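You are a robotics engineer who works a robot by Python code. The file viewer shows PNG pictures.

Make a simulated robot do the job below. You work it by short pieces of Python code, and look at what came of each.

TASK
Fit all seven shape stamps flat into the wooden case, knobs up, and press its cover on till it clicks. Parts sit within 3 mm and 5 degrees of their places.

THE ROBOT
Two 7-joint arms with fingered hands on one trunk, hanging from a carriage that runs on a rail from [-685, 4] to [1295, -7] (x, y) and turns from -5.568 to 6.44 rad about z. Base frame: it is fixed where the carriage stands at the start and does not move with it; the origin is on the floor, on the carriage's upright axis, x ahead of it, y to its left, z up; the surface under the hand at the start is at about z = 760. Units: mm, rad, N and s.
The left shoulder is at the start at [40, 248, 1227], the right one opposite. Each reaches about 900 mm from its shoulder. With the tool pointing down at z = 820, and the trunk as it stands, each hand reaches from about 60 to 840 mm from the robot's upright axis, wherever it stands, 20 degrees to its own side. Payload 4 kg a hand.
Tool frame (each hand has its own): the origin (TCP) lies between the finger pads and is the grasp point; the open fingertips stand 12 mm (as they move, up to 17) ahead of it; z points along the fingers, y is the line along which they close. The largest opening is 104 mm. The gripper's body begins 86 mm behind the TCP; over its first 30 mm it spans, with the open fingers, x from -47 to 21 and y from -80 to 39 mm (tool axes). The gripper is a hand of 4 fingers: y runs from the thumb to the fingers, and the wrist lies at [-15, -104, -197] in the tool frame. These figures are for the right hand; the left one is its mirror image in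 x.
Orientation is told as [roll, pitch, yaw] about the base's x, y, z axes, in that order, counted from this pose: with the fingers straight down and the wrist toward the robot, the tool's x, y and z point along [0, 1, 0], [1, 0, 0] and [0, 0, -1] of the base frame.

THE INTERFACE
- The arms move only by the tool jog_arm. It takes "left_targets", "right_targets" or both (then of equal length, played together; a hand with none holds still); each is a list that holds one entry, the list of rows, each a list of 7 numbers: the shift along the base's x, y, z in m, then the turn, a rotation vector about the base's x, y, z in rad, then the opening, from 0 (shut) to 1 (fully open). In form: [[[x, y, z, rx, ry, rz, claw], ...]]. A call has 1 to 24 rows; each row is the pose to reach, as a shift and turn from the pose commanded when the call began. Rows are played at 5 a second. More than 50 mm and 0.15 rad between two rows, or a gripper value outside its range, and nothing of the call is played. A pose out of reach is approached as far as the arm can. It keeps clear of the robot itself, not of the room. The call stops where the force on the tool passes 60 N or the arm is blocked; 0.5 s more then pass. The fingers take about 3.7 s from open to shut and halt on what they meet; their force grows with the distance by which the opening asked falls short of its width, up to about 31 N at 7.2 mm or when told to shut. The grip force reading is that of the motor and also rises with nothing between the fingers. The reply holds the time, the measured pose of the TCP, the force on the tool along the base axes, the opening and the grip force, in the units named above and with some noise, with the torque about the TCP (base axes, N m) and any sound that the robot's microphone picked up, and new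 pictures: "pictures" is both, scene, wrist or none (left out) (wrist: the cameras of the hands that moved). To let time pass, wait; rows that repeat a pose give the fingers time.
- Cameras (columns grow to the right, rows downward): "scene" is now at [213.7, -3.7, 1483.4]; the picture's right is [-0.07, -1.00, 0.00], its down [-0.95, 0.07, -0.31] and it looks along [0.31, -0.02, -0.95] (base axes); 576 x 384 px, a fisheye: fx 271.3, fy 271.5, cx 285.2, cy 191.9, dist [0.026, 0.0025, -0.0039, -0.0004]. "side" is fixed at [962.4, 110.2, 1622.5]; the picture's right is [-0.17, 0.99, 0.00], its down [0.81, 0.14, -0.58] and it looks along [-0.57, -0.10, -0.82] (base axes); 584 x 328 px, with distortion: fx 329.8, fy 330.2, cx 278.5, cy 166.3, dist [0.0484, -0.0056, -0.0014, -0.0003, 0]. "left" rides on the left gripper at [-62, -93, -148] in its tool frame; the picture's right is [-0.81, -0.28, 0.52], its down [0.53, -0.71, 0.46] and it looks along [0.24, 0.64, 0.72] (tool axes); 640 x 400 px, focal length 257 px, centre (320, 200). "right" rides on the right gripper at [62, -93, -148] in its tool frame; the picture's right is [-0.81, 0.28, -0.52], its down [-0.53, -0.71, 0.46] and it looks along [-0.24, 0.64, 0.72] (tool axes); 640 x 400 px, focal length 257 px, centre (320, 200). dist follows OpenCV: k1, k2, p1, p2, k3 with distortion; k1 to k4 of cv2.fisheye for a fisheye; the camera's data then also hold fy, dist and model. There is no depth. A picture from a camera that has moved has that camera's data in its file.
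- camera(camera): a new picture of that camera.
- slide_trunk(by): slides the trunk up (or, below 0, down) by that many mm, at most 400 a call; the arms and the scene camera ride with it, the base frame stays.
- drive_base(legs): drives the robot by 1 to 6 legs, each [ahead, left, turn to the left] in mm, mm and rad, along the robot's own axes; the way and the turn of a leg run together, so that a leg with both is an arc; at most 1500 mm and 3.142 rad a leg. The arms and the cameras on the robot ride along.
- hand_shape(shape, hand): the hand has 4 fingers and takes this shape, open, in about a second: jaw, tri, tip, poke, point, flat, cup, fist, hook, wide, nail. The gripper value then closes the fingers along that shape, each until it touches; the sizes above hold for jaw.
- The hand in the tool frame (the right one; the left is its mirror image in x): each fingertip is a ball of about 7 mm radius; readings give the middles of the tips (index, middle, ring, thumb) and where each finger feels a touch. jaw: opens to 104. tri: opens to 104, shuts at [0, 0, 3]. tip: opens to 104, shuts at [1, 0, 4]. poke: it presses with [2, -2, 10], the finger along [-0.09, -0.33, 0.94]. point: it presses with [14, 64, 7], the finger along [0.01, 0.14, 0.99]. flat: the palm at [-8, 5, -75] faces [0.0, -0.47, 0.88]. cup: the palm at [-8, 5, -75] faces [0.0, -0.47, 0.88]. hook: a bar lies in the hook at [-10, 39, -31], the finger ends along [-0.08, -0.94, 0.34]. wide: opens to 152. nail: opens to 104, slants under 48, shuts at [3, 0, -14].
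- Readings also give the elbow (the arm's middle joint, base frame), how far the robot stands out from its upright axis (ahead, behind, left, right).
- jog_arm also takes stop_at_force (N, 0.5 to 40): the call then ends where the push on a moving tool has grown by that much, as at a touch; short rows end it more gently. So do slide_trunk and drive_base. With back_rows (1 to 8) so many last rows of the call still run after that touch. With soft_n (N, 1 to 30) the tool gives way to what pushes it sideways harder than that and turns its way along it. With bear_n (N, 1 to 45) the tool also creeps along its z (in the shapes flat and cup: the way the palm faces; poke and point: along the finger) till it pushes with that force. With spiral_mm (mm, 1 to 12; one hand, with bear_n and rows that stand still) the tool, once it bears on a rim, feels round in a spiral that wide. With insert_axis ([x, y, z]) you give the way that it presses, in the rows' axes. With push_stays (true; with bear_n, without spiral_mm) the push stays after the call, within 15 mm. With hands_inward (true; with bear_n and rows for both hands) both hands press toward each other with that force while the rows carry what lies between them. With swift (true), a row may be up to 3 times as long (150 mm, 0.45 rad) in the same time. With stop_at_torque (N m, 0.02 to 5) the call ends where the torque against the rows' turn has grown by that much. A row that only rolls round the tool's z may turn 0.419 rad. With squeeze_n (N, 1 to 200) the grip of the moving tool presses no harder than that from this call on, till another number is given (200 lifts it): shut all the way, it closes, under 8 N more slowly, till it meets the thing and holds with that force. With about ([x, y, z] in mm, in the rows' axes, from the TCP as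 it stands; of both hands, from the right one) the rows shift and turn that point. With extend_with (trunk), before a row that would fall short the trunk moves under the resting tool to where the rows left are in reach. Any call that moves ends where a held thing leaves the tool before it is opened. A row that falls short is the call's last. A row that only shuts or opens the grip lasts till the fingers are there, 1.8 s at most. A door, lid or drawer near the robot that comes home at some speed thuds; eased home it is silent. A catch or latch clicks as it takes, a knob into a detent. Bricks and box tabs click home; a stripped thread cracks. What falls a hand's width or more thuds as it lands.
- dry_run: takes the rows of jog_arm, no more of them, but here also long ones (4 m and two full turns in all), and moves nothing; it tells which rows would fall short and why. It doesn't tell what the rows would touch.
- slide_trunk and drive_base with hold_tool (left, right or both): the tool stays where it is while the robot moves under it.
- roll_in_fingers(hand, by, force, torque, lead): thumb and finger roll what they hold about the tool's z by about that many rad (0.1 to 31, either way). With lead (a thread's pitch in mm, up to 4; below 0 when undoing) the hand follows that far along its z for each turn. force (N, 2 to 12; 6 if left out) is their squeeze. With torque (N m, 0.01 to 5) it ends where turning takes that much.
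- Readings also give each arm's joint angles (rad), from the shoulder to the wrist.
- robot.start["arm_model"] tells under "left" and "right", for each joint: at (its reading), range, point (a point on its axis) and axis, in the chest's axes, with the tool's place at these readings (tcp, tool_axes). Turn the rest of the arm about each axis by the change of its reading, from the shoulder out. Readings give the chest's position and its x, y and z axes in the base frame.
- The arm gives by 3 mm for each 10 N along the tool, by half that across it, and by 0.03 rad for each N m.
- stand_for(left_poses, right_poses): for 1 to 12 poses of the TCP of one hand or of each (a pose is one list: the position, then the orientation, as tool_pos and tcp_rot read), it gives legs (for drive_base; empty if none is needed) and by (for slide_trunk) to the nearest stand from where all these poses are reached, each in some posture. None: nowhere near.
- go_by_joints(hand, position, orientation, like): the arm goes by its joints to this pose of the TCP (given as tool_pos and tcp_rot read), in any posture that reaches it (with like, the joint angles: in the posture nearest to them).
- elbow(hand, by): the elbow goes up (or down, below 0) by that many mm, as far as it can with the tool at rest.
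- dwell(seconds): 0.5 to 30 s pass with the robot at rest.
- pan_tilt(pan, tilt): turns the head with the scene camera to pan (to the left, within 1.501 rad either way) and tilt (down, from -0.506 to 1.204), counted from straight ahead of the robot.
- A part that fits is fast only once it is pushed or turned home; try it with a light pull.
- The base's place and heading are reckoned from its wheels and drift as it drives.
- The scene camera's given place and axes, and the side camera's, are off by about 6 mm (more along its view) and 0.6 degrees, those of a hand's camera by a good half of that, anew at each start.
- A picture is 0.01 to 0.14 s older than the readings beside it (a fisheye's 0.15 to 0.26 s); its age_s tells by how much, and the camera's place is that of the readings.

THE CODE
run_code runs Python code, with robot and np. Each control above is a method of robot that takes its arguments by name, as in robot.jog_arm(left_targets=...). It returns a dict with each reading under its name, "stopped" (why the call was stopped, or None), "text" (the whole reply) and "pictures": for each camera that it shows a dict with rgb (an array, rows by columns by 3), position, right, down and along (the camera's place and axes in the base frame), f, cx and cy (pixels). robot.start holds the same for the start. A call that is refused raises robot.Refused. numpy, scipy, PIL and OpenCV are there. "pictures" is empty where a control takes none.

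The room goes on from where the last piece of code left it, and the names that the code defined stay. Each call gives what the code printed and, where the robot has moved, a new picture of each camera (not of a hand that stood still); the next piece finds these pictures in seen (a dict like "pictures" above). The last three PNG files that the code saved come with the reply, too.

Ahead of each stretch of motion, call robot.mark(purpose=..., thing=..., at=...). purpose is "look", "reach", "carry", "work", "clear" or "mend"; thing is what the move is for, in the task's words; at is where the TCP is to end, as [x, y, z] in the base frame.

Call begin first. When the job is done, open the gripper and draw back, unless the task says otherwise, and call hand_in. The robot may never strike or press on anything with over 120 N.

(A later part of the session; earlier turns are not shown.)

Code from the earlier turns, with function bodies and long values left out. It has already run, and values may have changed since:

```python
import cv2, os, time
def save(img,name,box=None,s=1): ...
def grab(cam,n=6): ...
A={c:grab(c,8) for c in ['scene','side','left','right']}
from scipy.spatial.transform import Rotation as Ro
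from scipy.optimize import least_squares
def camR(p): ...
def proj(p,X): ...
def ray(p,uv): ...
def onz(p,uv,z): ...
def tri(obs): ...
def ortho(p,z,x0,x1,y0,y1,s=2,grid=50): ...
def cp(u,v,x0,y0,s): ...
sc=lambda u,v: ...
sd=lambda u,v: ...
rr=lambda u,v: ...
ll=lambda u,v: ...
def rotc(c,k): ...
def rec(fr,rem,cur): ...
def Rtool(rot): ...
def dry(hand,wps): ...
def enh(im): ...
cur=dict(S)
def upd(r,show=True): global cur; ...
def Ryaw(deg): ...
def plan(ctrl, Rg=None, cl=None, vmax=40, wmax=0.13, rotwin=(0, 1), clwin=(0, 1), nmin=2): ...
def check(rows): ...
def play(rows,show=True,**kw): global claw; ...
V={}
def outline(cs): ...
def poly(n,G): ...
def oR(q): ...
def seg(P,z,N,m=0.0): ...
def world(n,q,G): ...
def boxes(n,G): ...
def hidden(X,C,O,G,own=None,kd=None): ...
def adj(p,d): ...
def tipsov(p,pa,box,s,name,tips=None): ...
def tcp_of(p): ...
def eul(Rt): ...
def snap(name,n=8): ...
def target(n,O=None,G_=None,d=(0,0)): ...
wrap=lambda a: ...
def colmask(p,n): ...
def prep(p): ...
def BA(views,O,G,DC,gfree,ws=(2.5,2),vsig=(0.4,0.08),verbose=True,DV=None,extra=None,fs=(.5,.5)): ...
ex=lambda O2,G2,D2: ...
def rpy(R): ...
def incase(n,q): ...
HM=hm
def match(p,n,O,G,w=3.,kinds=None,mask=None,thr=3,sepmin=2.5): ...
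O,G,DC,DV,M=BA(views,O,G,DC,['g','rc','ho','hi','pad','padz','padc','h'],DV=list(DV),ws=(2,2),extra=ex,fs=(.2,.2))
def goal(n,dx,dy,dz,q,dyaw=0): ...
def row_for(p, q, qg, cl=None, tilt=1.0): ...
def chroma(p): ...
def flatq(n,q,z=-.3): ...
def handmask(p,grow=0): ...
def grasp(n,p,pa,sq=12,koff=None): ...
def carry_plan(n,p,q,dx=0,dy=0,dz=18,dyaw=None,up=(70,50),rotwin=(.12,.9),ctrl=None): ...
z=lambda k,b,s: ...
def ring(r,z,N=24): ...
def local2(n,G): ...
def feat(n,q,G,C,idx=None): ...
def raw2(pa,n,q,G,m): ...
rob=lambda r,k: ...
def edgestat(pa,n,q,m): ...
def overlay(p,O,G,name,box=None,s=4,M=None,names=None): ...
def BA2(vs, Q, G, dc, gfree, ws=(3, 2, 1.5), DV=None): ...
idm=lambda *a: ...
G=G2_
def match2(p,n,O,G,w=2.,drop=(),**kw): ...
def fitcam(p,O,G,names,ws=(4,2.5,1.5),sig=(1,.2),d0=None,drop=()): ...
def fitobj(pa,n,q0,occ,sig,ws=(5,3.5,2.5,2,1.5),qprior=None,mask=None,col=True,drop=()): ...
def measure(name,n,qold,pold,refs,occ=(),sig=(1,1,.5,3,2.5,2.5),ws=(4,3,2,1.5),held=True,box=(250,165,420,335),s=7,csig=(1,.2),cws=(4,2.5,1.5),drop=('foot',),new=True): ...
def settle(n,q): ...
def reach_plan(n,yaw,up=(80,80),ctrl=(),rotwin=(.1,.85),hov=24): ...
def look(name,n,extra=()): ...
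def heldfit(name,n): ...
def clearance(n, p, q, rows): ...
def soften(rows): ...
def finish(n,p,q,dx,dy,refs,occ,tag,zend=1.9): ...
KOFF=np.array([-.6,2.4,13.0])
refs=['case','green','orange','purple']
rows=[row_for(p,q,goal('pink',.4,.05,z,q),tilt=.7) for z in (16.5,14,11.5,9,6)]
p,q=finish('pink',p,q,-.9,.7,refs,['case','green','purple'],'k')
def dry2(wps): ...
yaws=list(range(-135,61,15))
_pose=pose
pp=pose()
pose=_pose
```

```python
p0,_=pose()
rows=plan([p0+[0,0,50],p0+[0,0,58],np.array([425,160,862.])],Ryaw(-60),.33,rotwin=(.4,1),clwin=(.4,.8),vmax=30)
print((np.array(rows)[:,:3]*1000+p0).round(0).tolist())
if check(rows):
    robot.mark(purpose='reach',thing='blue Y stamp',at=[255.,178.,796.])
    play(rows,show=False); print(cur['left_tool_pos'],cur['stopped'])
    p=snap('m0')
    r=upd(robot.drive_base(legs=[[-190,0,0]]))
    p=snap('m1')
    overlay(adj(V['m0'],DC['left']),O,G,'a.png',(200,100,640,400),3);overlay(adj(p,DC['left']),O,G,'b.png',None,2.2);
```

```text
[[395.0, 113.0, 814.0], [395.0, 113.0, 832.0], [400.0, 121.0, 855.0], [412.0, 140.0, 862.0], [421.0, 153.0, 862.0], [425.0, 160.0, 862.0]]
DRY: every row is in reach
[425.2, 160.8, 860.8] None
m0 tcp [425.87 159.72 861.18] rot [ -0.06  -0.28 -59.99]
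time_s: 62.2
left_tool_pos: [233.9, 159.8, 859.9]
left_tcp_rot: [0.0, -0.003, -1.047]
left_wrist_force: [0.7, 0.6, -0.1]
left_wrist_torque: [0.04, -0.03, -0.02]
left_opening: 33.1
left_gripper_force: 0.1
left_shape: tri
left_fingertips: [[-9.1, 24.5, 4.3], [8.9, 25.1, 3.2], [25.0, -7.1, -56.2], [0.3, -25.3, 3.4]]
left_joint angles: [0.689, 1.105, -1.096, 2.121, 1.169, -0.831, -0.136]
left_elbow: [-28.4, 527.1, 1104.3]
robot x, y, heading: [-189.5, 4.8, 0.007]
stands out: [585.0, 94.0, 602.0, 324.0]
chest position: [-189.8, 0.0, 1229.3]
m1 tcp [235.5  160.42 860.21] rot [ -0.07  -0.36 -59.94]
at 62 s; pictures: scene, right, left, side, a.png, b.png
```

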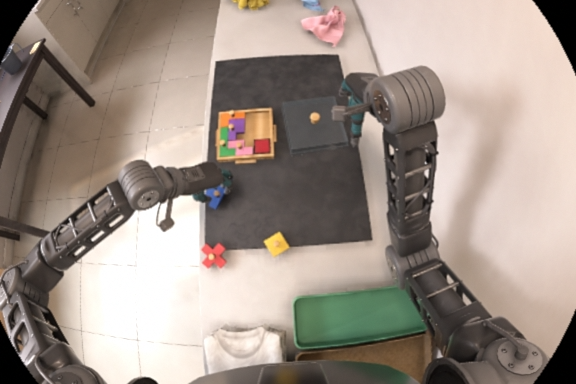

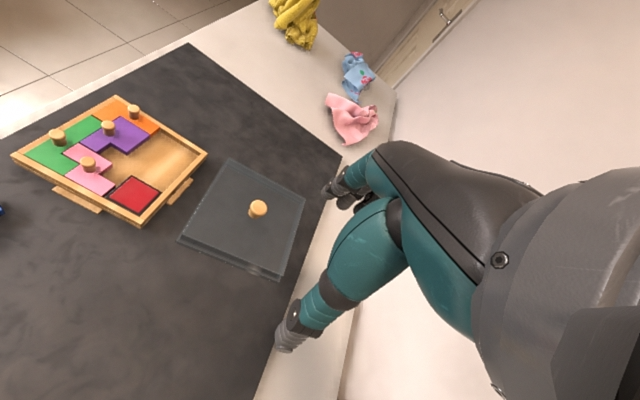

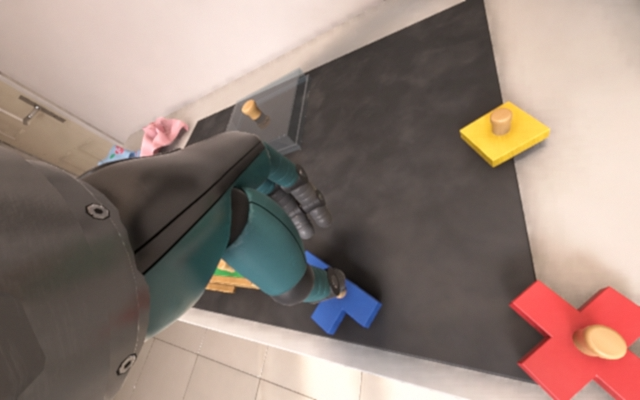

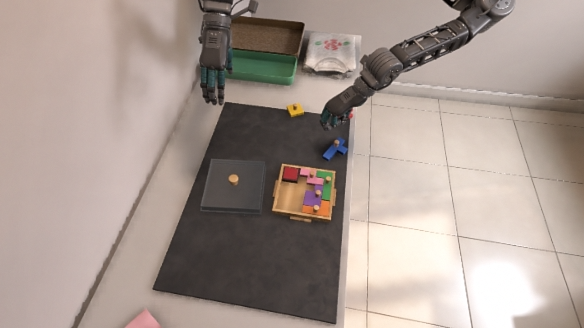

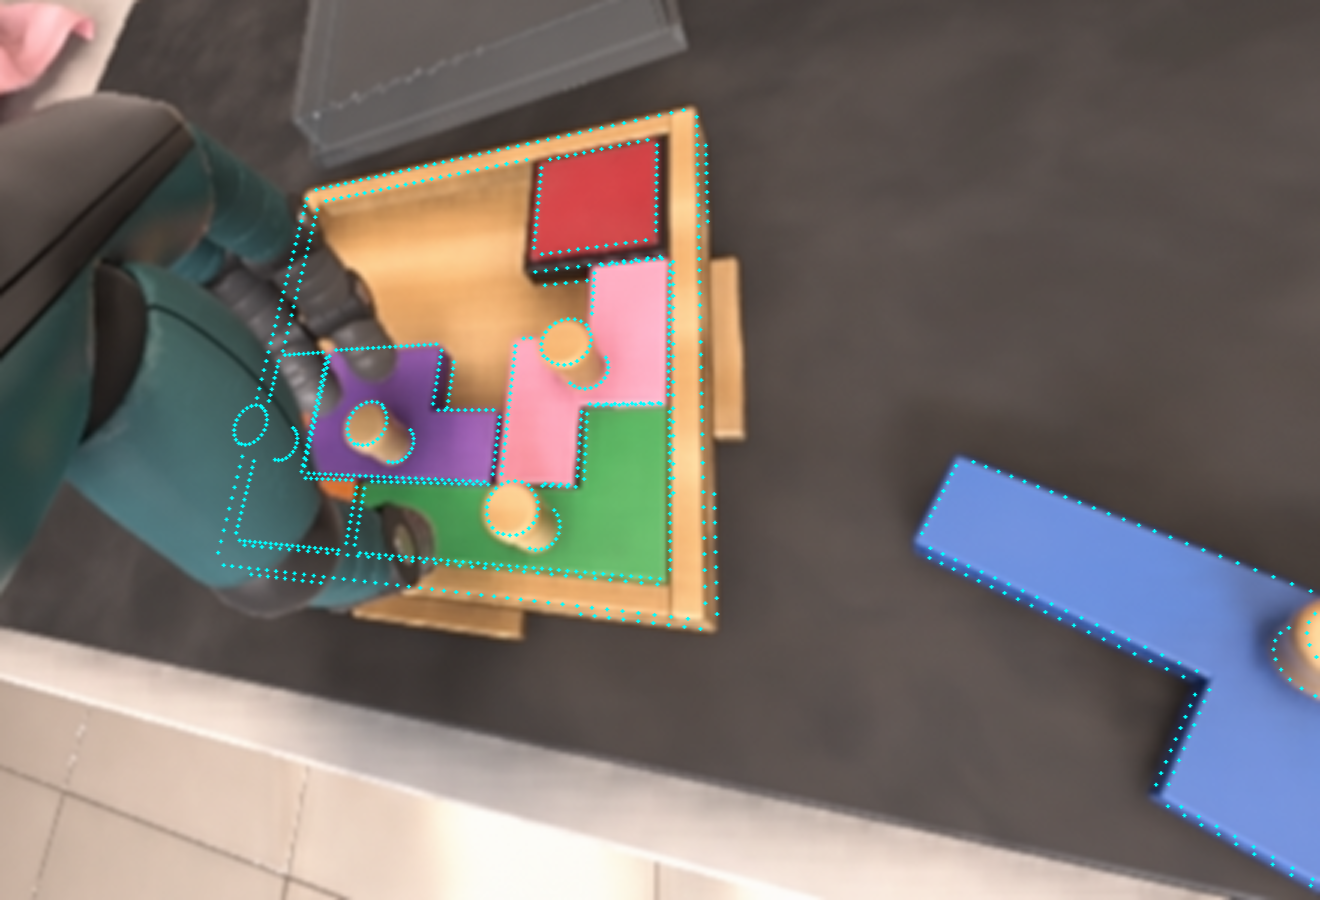

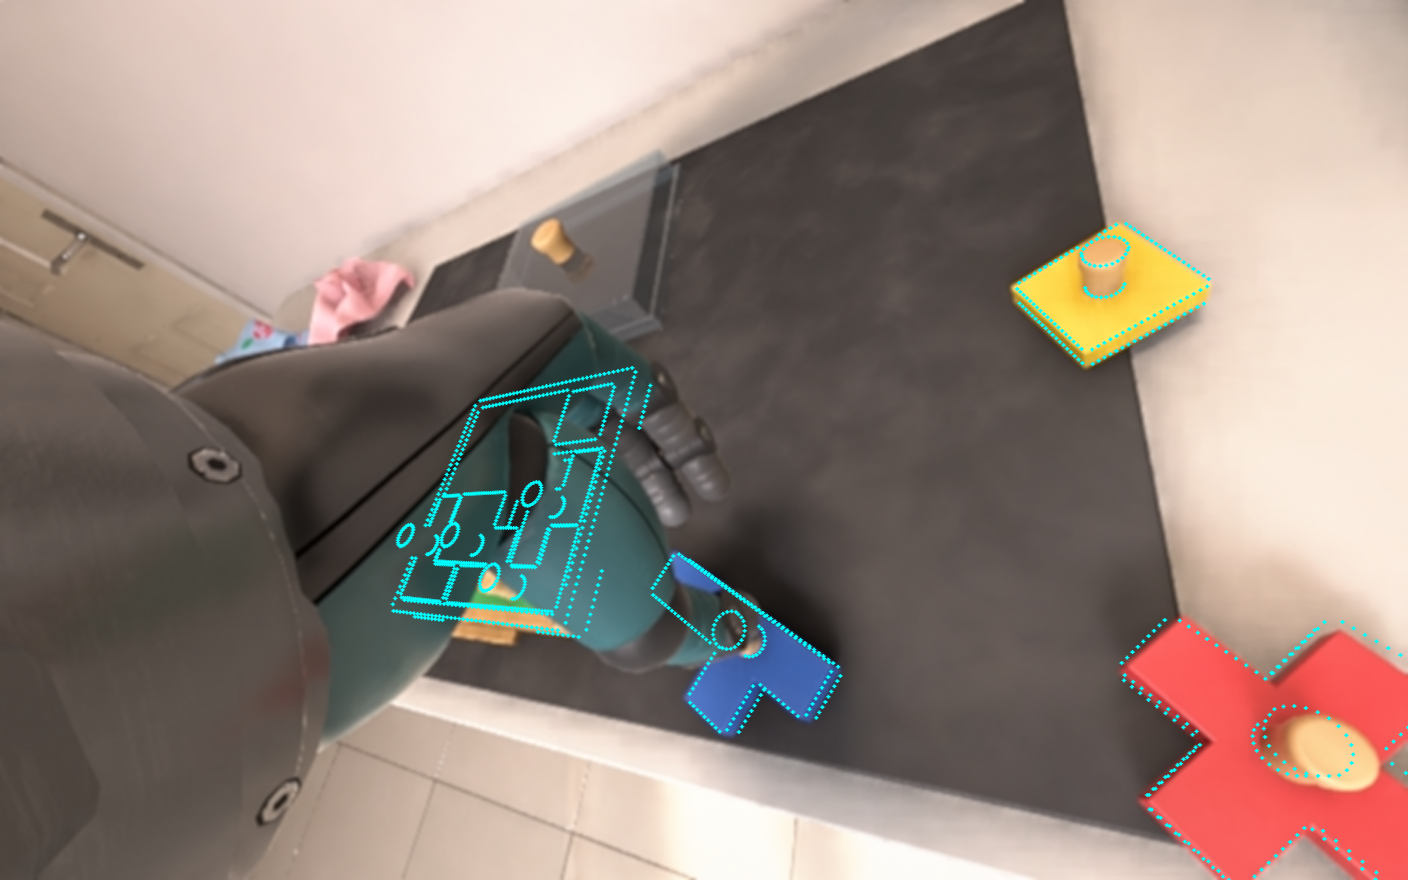

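```python
pm=V['m0']; pa,d,Mc=fitcam(adj(pm,DC['left']),O,G,['case','blue'])
for n in('green','pink','purple'):
    qq,m=fitobj(pa,n,O[n],{k:O[k] for k in('case','green','pink','purple','orange') if k!=n},(.4,.4,.01,.5,.01,.01),ws=(2,1.5),col=False); O[n]=qq; print('   in case',incase(n,qq).round(2))
pa=adj(V['m1'],DC['left'])
O['yellow'],m=fitobj(pa,'yellow',O['yellow'],{},(3,3,.5,3,.5,.5),ws=(3,2,1.5),col=False)
qb,m=fitobj(pa,'blue',O['blue'],{},(3,3,.3,1,.1,.1),ws=(3,2,1.5),col=False,drop=('bot',))
qr=O['red'].copy(); qr[:3]+=[-1,1,-1]; qr[5]=-4
qr,m=fitobj(pa,'red',qr,{},(3,3,1,3,3,3),ws=(7,5,3,2,1.5),col=False); O['red']=qr
overlay(pa,{'red':qr},G,'b.png',(495,265,640,400),6,M=[m])
Rg=Ryaw(-70); T=qb[:3]-Rg@KOFF; p0,_=pose()
rows=plan([T+[0,0,55],T+[0,0,24]],Rg,vmax=22)
if check(rows):
    play(rows); p,pa=look('b0','blue')
```

```text
cam [ 0.07 -0.69 -0.23 -0.06  0.08  0.13] [('case', 110, 0.1), ('blue', 70, 0.1)]
green [407.68 161.35 790.89 -90.12  -0.     0.  ] sd [0.11 0.12 0.01 0.5  0.01 0.01]
   green cap0(6)+0.01 cap1(5)-0.04 cap3(1)-0.88 foot1(1)-0.17 foot2(6)-0.19 foot3(4)+0.16
   in case [-0.81  0.92  2.08  0.29 -0.    0.  ]
pink [395.36 111.98 790.89  88.55  -0.     0.  ] sd [0.08 0.11 0.01 0.28 0.01 0.01]
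   pink cap1(3)-0.24 cap2(6)-0.17 cap3(3)+0.16 foot0(6)-0.38 foot1(3)+0.23 foot3(3)-0.61 top0(4)-0.07 top1(2)+0.12 top2(10)+0.03
   in case [-0.28  1.46  2.08 -1.04 -0.    0.  ]
purple [459.86 135.72 790.89 -92.13  -0.     0.  ] sd [0.12 0.1  0.01 0.27 0.01 0.01]
   purple bot2(8)+0.15 cap0(6)-0.04 cap1(5)+0.18 cap3(1)-0.26 foot1(1)+0.04 foot2(6)-0.06 foot3(5)-0.12 top0(7)+1.01 top1(9)-0.13 top2(9)-0.11 top3(5)+0.33
   in case [ 1.55  0.67  2.08 -1.71 -0.    0.  ]
yellow [113.2   21.86 783.11  28.57   0.12  -0.21] sd [0.09 0.35 0.39 0.32 0.29 0.24]
   yellow bot1(19)-1.27 bot2(19)+0.05 cap1(2)+0.11 cap2(6)+0.11 cap3(4)+0.69 foot0(6)-0.10 foot1(4)+0.04 foot3(2)+0.19 top0(16)+0.00 top1(4)+0.22 top2(19)+0.58 top3(19)-0.03
blue [256.98 176.32 782.8  -27.95  -0.    -0.01] sd [0.27 0.1  0.29 0.31 0.1  0.1 ]
   blue foot1(3)-0.12 top3(8)+0.06 top4(9)+0.01 top5(9)+0.34 top6(9)+0.05 top7(9)+0.36
red [ 90.54 191.82 780.    44.97  -0.57 -10.9 ] sd [0.11 0.06 0.45 0.12 0.21 0.2 ]
   red bot0(8)+0.20 bot2(9)+0.15 bot3(9)-1.14 bot4(7)-1.59 bot5(8)-0.91 bot7(3)-0.27 cap0(2)-0.13 cap1(6)+0.07 cap2(5)-0.73 foot0(4)-0.08 foot2(1)+0.58 foot3(6)+0.13 top1(9)-0.01 top6(6)+0.01 top7(3)-0.11 top9(1)-0.61 top10(1)+0.13 top11(5)-0.05
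DRY: every row is in reach
time_s: 63.7
left_tool_pos: [253.9, 179.9, 820.0]
left_tcp_rot: [0.0, 0.0, -1.22]
left_wrist_force: [0.8, 0.2, 0.1]
left_wrist_torque: [0.03, -0.02, 0.0]
left_opening: 33.1
left_gripper_force: 0.0
left_shape: tri
left_fingertips: [[-9.1, 24.5, 4.3], [8.9, 25.1, 3.2], [25.0, -7.1, -56.2], [0.3, -25.3, 3.4]]
left_joint angles: [0.689, 1.044, -1.119, 1.918, 1.398, -0.822, -0.553]
left_elbow: [-21.5, 517.4, 1093.1]
left joints allow a turn about the tool's z of: [2.967, -2.094]
robot x, y, heading: [-190.0, 4.8, 0.007]
stands out: [586.0, 94.0, 593.0, 324.0]
chest position: [-189.9, 0.1, 1229.3]
b0 tcp [255.01 178.7  819.86] rot [ -0.11   0.01 -69.84]
cam [-0.18  0.26  0.2  -0.02  0.    0.01] [('blue', 69, 0.1)]
knob in tool [-0.12  2.4  36.93]
at 64 s; pictures: scene, left, side, b.png, a.png
```

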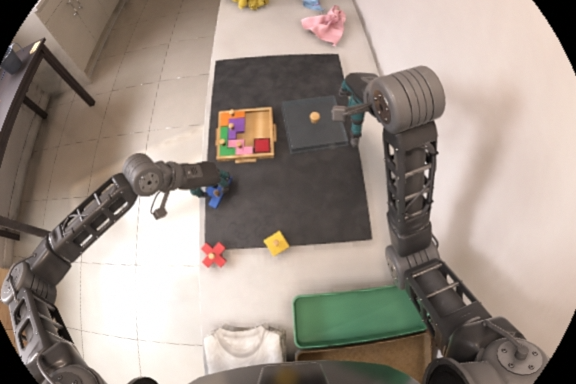

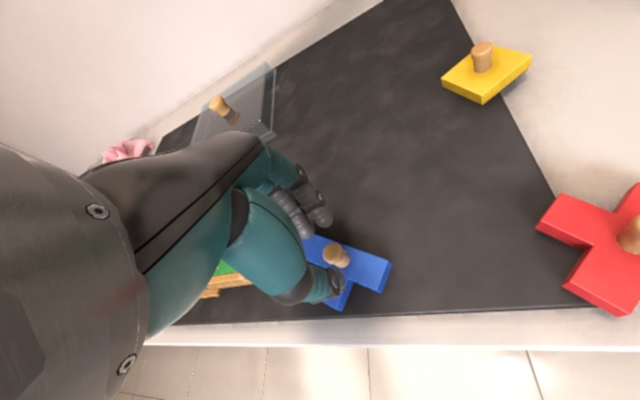

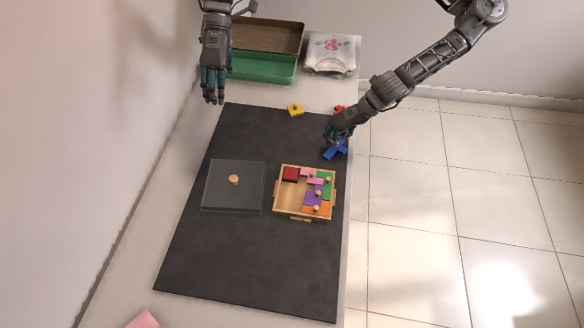

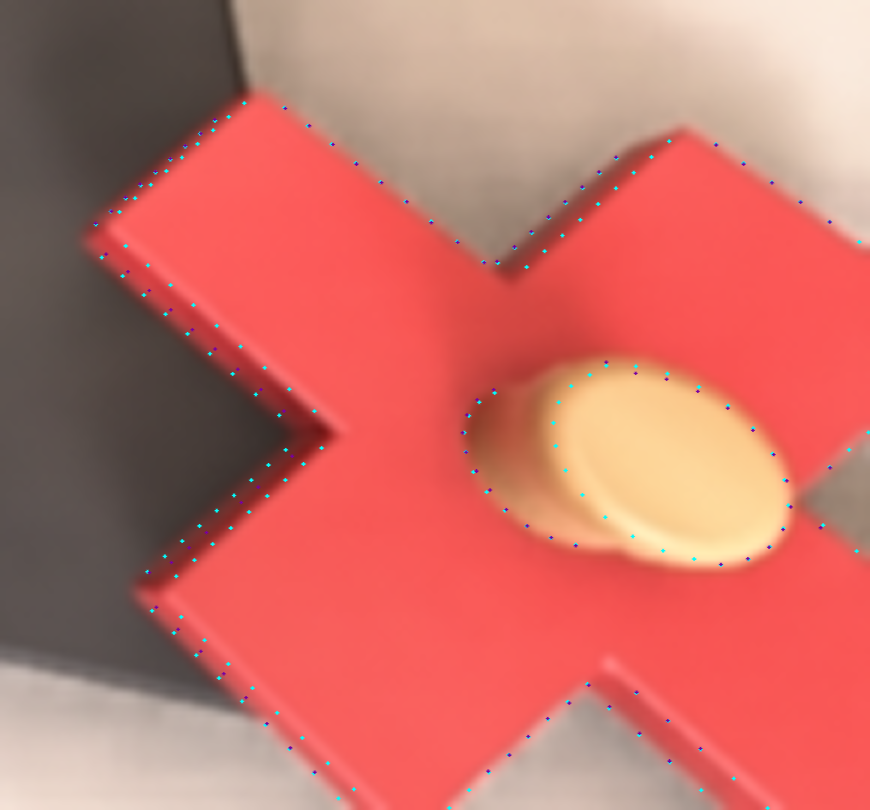

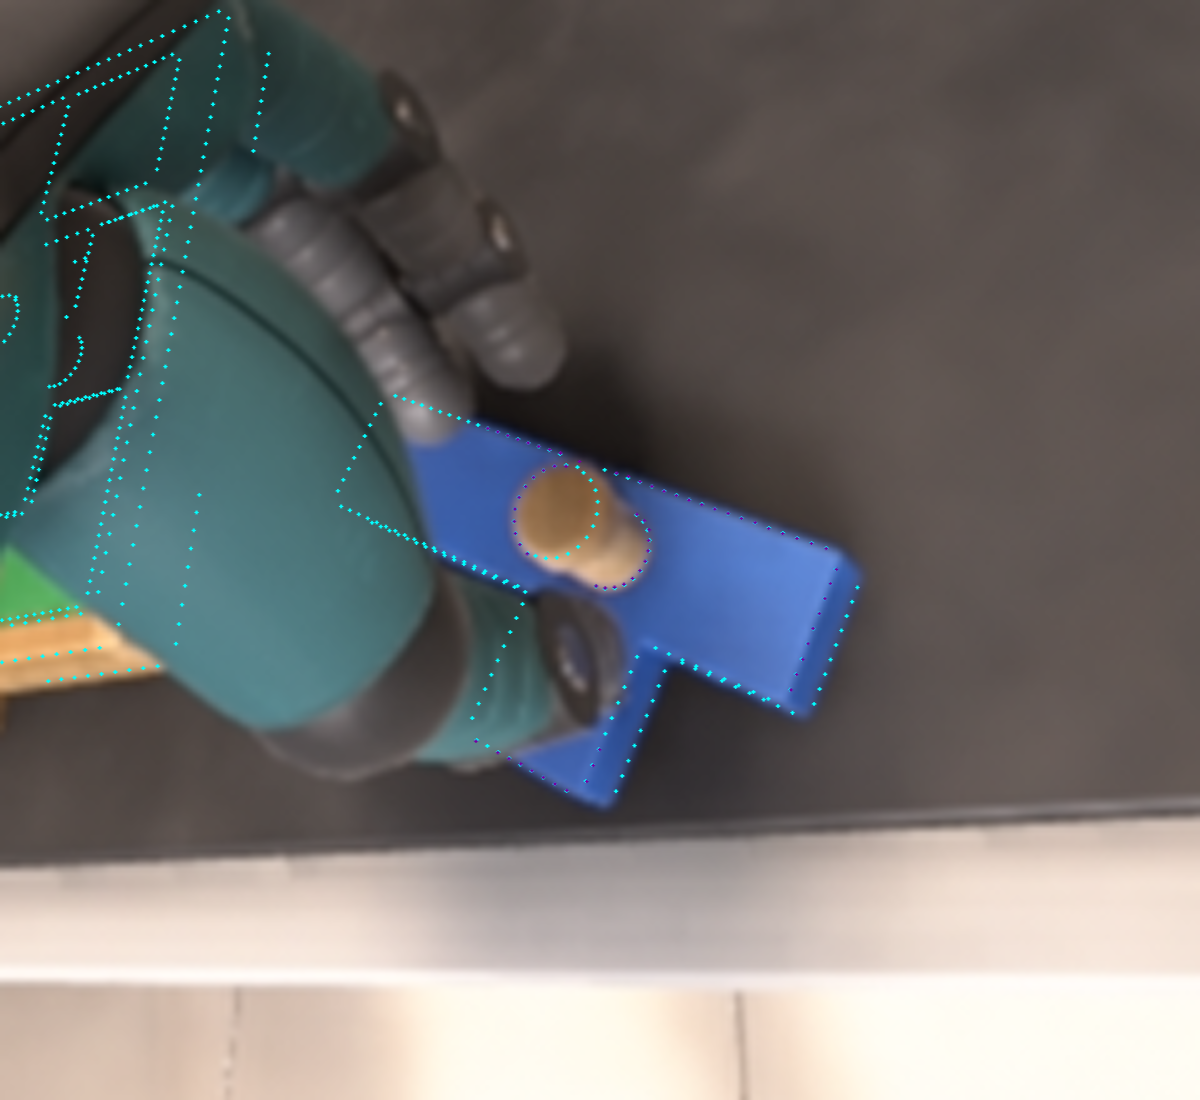

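```python
KOFF=np.array([-.6,2.0,13.0])
grasp('blue',p,pa)
p,q=heldfit('b1','blue')
tg=target('blue')
rows,T=carry_plan('blue',p,q,dx=0,dy=1,up=(90,45),ctrl=[tg[:3]+[-50,10,85]],rotwin=(.17,.85)); rows=soften(rows)
clearance('blue',p,q,rows); check(rows)
```

```text
shift [  0.55  -0.22 -23.93]
time_s: 66.5
left_tool_pos: [255.6, 179.3, 796.6]
left_tcp_rot: [0.0, 0.0, -1.22]
left_wrist_force: [-0.4, -0.7, 0.2]
left_mean force: [0.11, 0.35, -0.06]
left_wrist_torque: [-0.04, 0.01, 0.02]
left_opening: 7.7
left_gripper_force: 8.8
left_shape: tri
left_fingertips: [[-9.1, 10.7, 3.7], [8.9, 10.5, 4.3], [24.9, -6.9, -61.3], [-0.4, -9.8, 2.2]]
left_touch: [[-6.0, 6.9, 3.2], [5.2, 6.5, 3.0], -, [0.0, -4.7, 1.8]]
left_joint angles: [0.661, 1.018, -1.133, 1.871, 1.384, -0.787, -0.586]
left_elbow: [-20.5, 509.3, 1080.7]
left joints allow a turn about the tool's z of: [2.793, -2.269]
robot x, y, heading: [-190.0, 4.8, 0.007]
stands out: [586.0, 94.0, 588.0, 324.0]
chest position: [-189.9, 0.0, 1229.3]
b1 tcp [257.01 177.95 797.43] rot [ -0.1   -0.09 -69.86]
blue [256.77 176.62 785.54 -29.24   0.31  -0.37] sd [0.18 0.11 0.35 0.29 0.47 0.47]
   blue bot5(9)-0.09 bot6(6)+0.18 bot7(9)+0.13 cap0(2)+0.51 cap3(6)-0.17 top0(14)+0.06 top4(8)-0.03 top5(7)-0.75 top7(9)+0.23
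in tool [-0.66  1.15 11.89] moved [ 0.81  0.1   2.78 -1.46  0.31 -0.37]
to [457.2  37.3 818.7] [ -0.1  -0.1 -41. ] 10 0.092
[[257.0, 178.0, 810.0], [261.0, 175.0, 836.0], [283.0, 156.0, 860.0], [313.0, 132.0, 868.0], [344.0, 108.0, 870.0], [375.0, 85.0, 868.0], [407.0, 64.0, 863.0], [439.0, 45.0, 850.0], [455.0, 38.0, 831.0], [457.0, 37.0, 819.0]]
clearance [47, 47, 49, 38, 37, 36, 30, 30, 24, 15, 9, 5]
DRY: every row is in reach
at 66 s; pictures: scene, left, side, a.png
```

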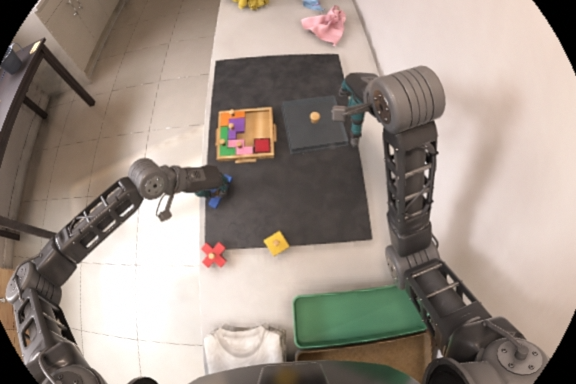

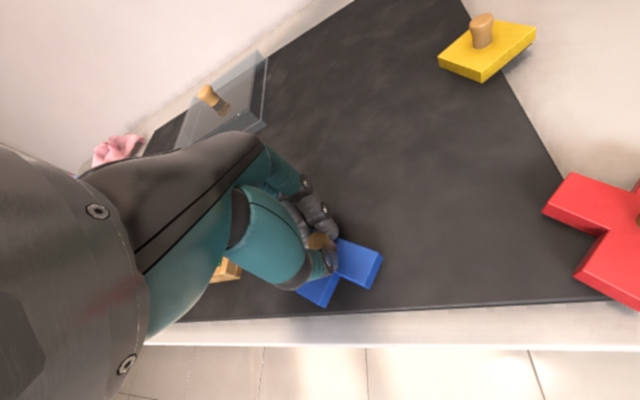

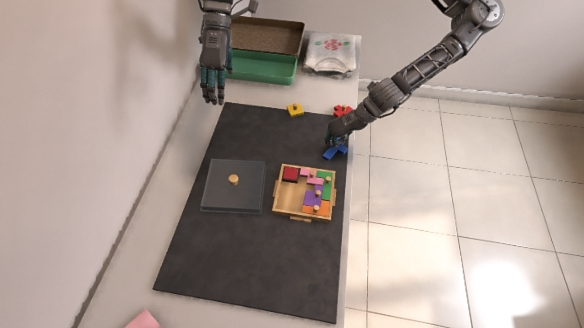

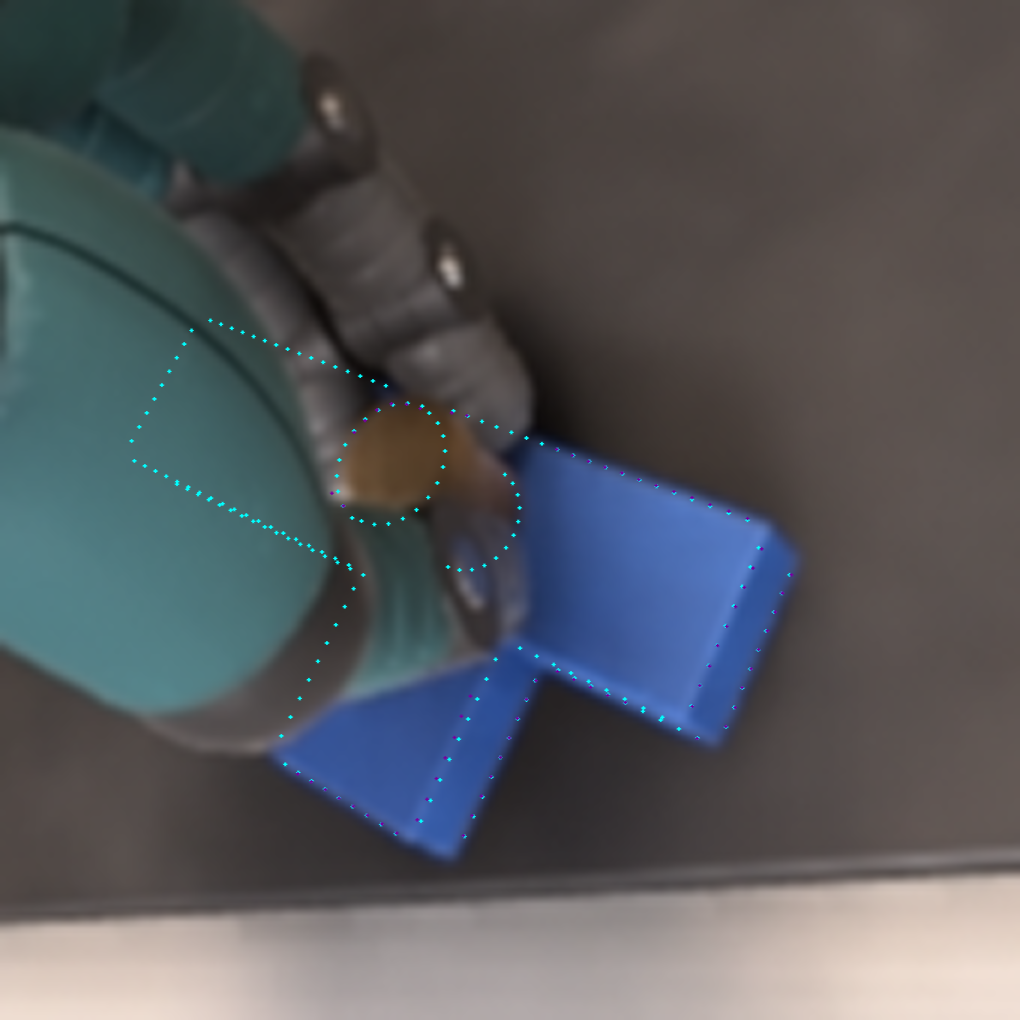

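```python
RC=grab('right',8); prep(RC); RC['mask']=A['right']['mask']
RCa,dRC,Mr=fitcam(adj(RC,DC['right']),O,G,['case','green','orange','purple','pink'],sig=(3,.4))
overlay(RCa,{k:O[k] for k in['case','green','orange','purple','pink']},G,'c.png',(0,80,320,290),4,M=Mr.values())
rows,T=carry_plan('blue',p,q,dx=0,dy=1.5,dz=20,up=(90,45),ctrl=[tg[:3]+[-50,10,85]],rotwin=(.17,.85)); rows=soften(rows)
robot.mark(purpose='carry',thing='blue Y stamp',at=[float(T[0]),float(T[1]-2),float(T[2]-18)])
play(rows)
refs=['case','green','orange','purple','pink']
p,q=measure('b2','blue',q,p,refs,sig=(1.5,1.5,1,5,3,3),ws=(6,4,3,2,1.5),csig=(2,.3),cws=(5,3.5,2.5,1.5))
def rview(n,q,name='b.png',box=(90,110,220,220),s=8):
    r=grab('right',8); prep(r); r={**RCa,'rgb':r['rgb'],'f32':r['f32'],'sp':r['sp']}; overlay(r,{n:q,'case':O['case']},G,name,box,s); return r
rv=rview('blue',q)
```

```text
cam [ 0.33 -1.66  0.34 -0.24 -0.15  0.02] [('case', 118, 0.09), ('green', 52, 0.19), ('orange', 68, 0.15), ('purple', 54, 0.22), ('pink', 47, 0.1)]
to [457.2  37.8 820.7] [ -0.1  -0.1 -41. ] 10 0.092
[[257.0, 178.0, 810.0], [261.0, 175.0, 836.0], [283.0, 156.0, 860.0], [313.0, 132.0, 869.0], [344.0, 109.0, 871.0], [375.0, 86.0, 869.0], [407.0, 64.0, 864.0], [439.0, 46.0, 852.0], [455.0, 38.0, 833.0], [457.0, 38.0, 821.0]]
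time_s: 69.3
left_tool_pos: [455.7, 39.4, 819.0]
left_tcp_rot: [0.001, 0.004, -0.718]
left_wrist_force: [-0.1, -0.9, -0.3]
left_wrist_torque: [0.04, -0.01, 0.03]
left_opening: 6.7
left_gripper_force: 11.6
left_shape: tri
left_fingertips: [[-9.1, 10.7, 3.7], [8.9, 8.8, 2.9], [25.3, -3.0, -65.3], [0.6, -9.7, 1.5]]
left_touch: [[-5.6, 8.2, 3.9], [5.1, 6.7, 4.5], -, [-0.5, -4.3, 1.7]]
left_joint angles: [0.942, 0.354, -1.138, 1.204, 0.948, -0.874, 0.024]
left_elbow: [111.2, 334.2, 1052.7]
left joints allow a turn about the tool's z of: [0.873, -1.92]
robot x, y, heading: [-190.0, 4.8, 0.007]
stands out: [702.0, 94.0, 417.0, 324.0]
chest position: [-189.9, 0.0, 1229.5]
b2 tcp [455.72  39.15 818.97] rot [  0.12   0.1  -41.06]
cam [-0.34 -1.49  1.09 -0.25  0.1   0.03] [('case', 78, 0.25), ('orange', 62, 0.17), ('purple', 70, 0.19), ('pink', 42, 0.23)]
predicted [-0.72  2.11 17.91  0.04  0.92  0.01]
blue [457.12  36.94 806.03   0.3    4.24   2.69] sd [0.23 0.09 0.37 0.36 0.62 0.92]
   blue bot5(9)-0.02 bot6(9)+0.26 bot7(9)-0.12 cap0(6)-0.20 cap2(1)-1.53 cap3(6)-0.18 top0(12)+0.39 top4(8)+0.10 top5(6)-0.58 top7(9)+0.28
in tool [-0.68  1.48 12.59] IN CASE [-0.48  1.88 17.21  0.71  4.24  2.69]
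at 69 s; pictures: scene, left, side, c.png, a.png, b.png
```

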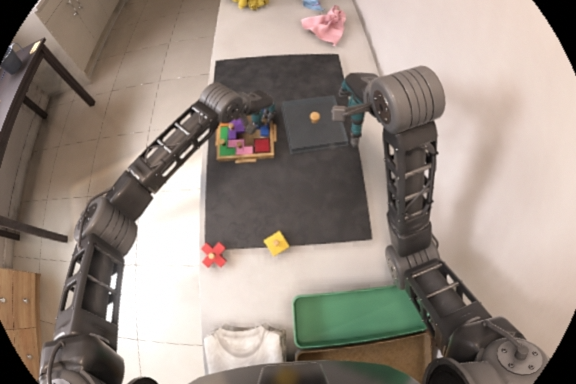

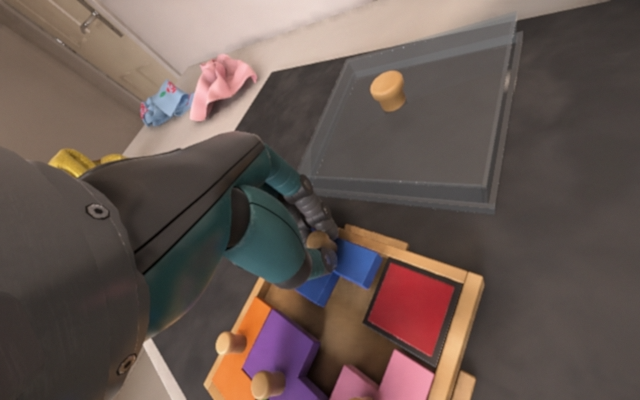

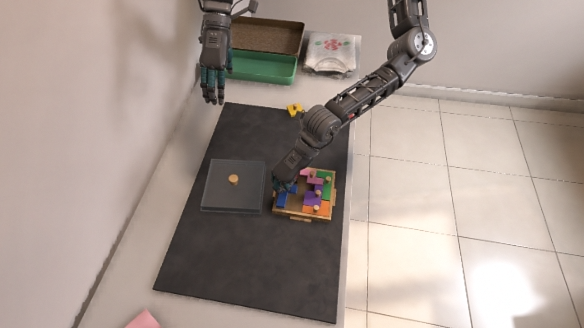

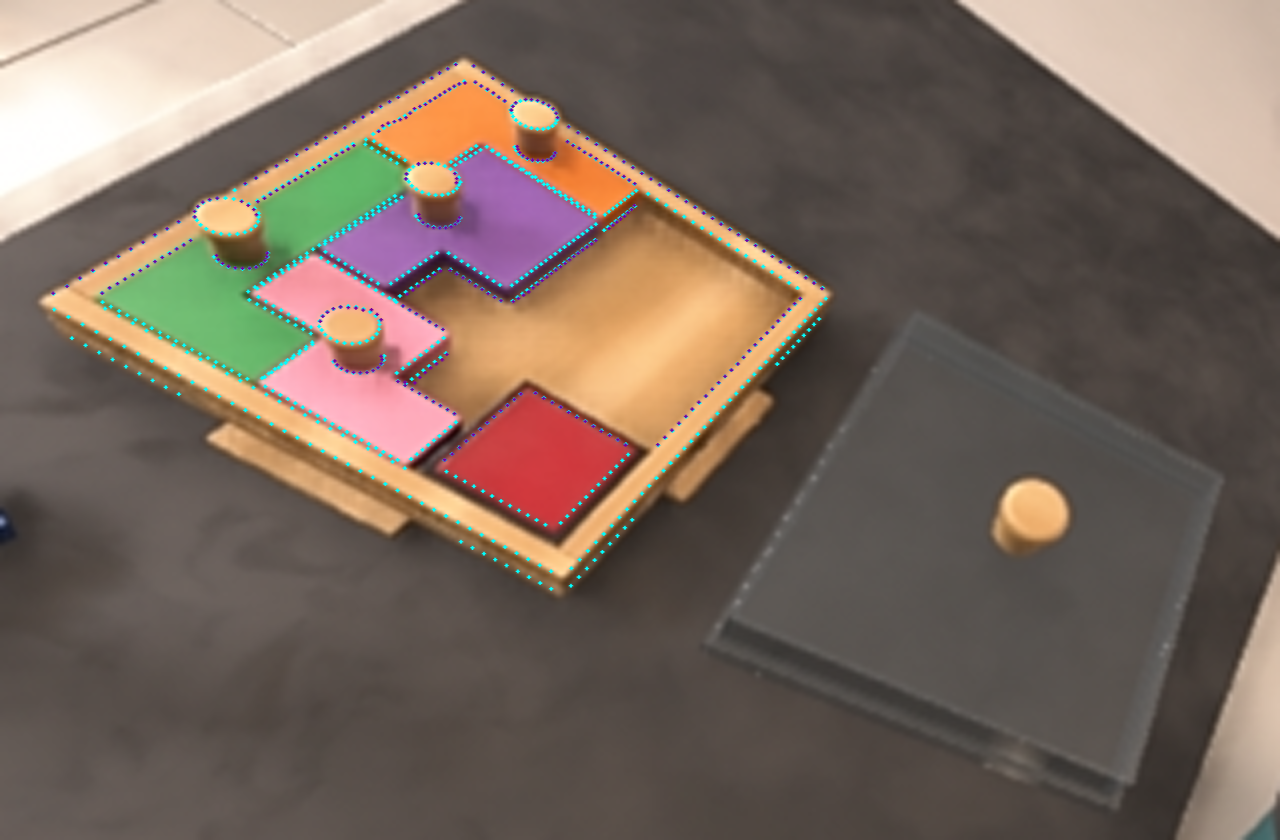

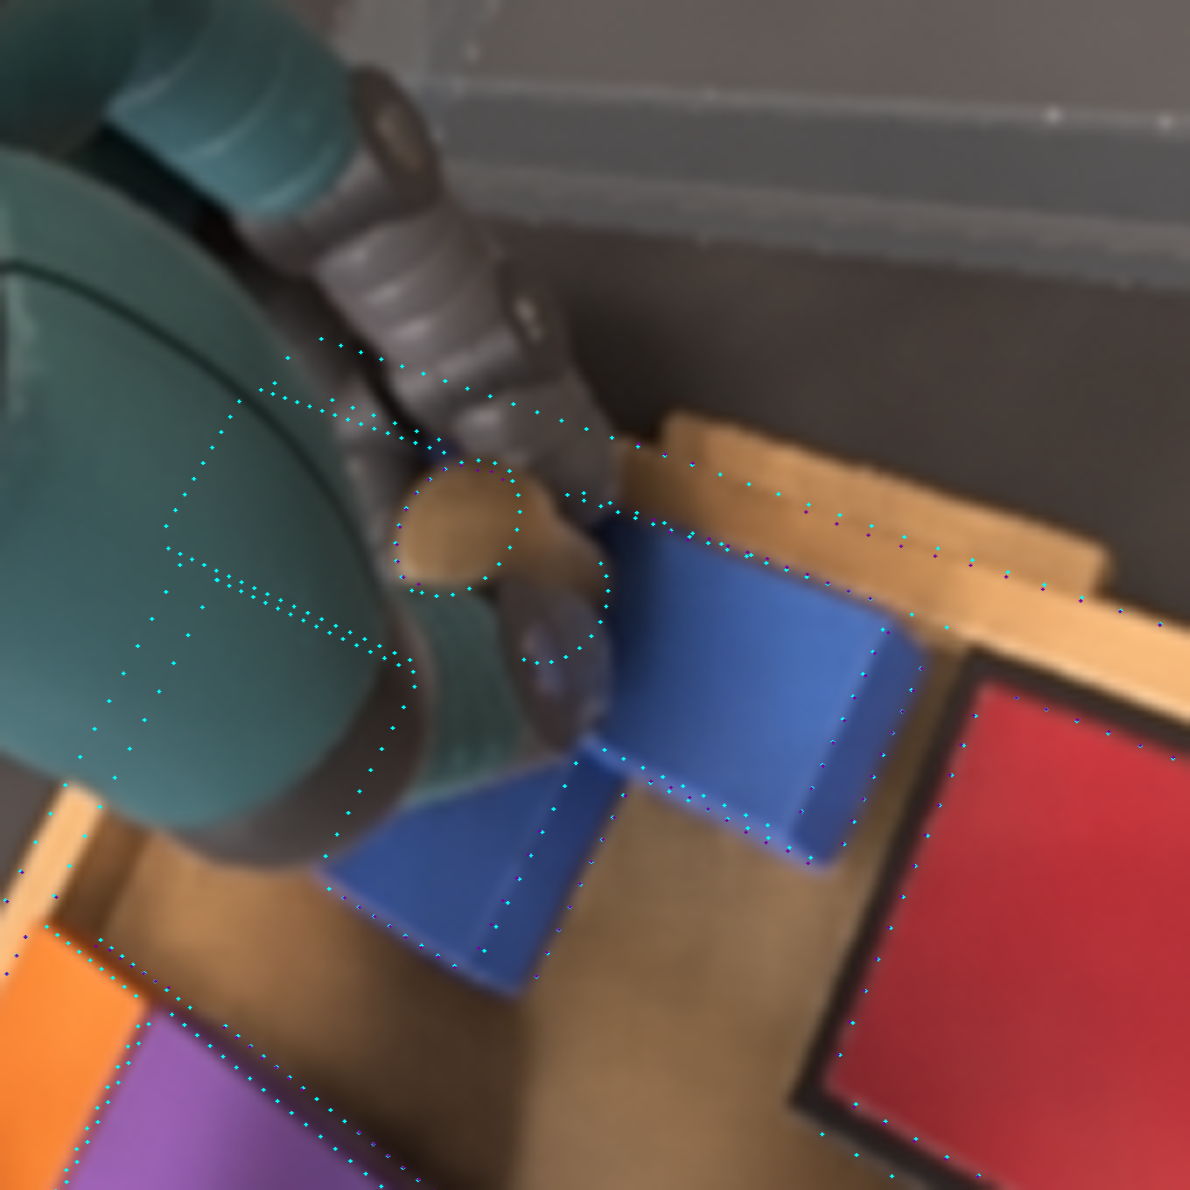

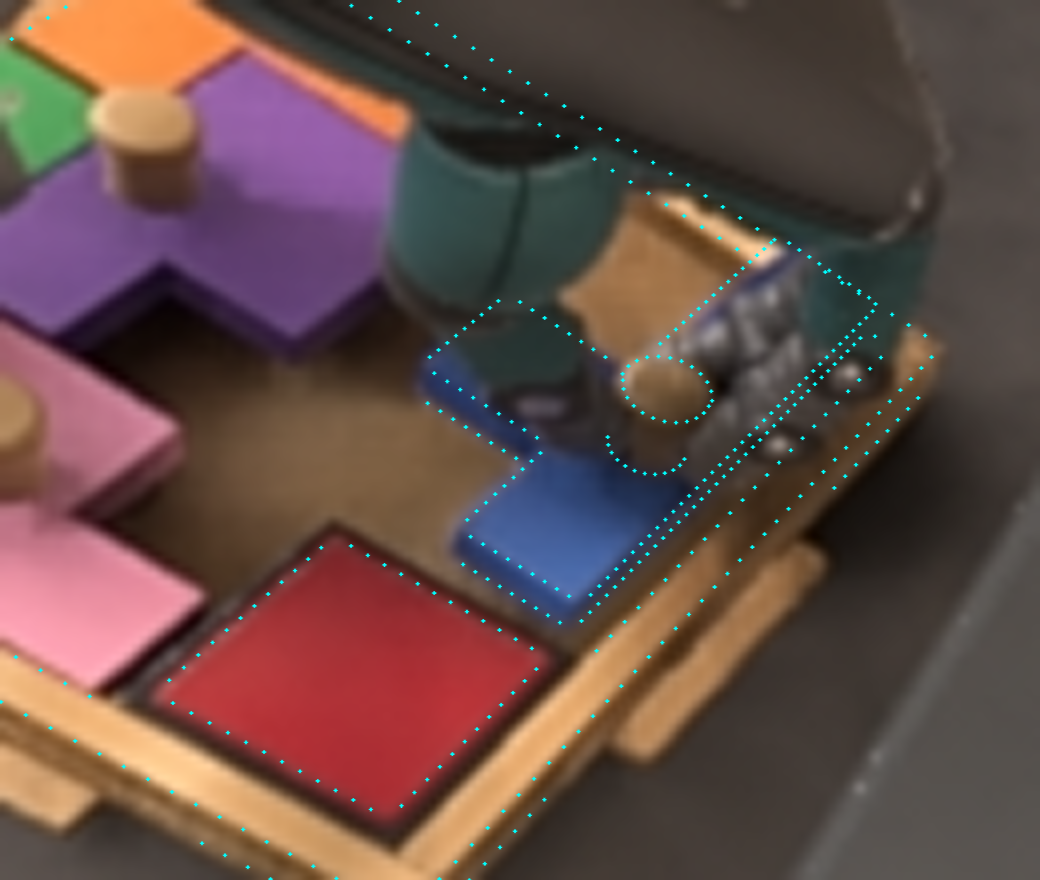

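```python
def fit2(n,q0,vs,sig,ws=(2.5,2,1.5)):
    q=q0.copy(); sig=np.array(sig,float)
    for w in ws:
        Ms=[match2(pa,n,{n:q},G,w,mask=mk,col=col,drop=dr) for pa,mk,col,dr in vs]
        s=least_squares(lambda q:np.r_[np.concatenate([rob(raw2(v[0],n,q,G,m),w/3)*m[3] for v,m in zip(vs,Ms)]),(q-q0)/sig],q); q=s.x
    print(n,incase(n,q).round(2),'sd',np.sqrt(np.diag(np.linalg.inv(s.jac.T@s.jac))).round(2))
    for v,m in zip(vs,Ms): edgestat(v[0],n,q,m)
    return q,Ms
mk=np.full((400,640),255,np.uint8); cv2.fillPoly(mk,[np.array([cp(*u,90,110,8) for u in [(390,380),(430,320),(465,345),(450,375),(550,455),(600,480),(700,520),(570,660),(430,560)]]).round().astype(np.int32)],0)
q2,Ms=fit2('blue',q,[(p['pa'],HM,True,('foot',)),(rv,mk,False,('foot',))],(2,2,2,3,4,4))
overlay(rv,{'blue':q2},G,'b.png',(125,135,215,205),12,M=[Ms[1]]);
sv=grab('side',8); overlay(adj(sv,DC['side']),{'blue':q2,'case':O['case']},G,'c.png',(260,160,345,230),12);
edgestat(p['pa'],'case',O['case'],match2(p['pa'],'case',{k:O[k] for k in refs},G,2))
```

```text
blue [-0.83  1.88 17.06  0.39  5.49  5.26] sd [0.18 0.08 0.33 0.29 0.55 0.82]
   blue bot5(9)-0.02 bot6(9)-0.10 bot7(9)-0.12 cap0(6)-0.13 cap3(4)-0.15 top0(12)+0.35 top4(8)+0.02 top5(6)-0.01 top7(9)+0.91
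   blue bot0(14)+0.01 bot5(8)-0.18 bot7(9)+0.20 top4(3)-0.15 top6(9)+0.29
   case in1(1)+0.40 out0(24)-0.16 out1(15)-0.21 out2(3)-0.16 pad0(12)+0.22 pad1(12)+0.30 pad2(12)+0.39
at 69 s; pictures: b.png, c.png
```

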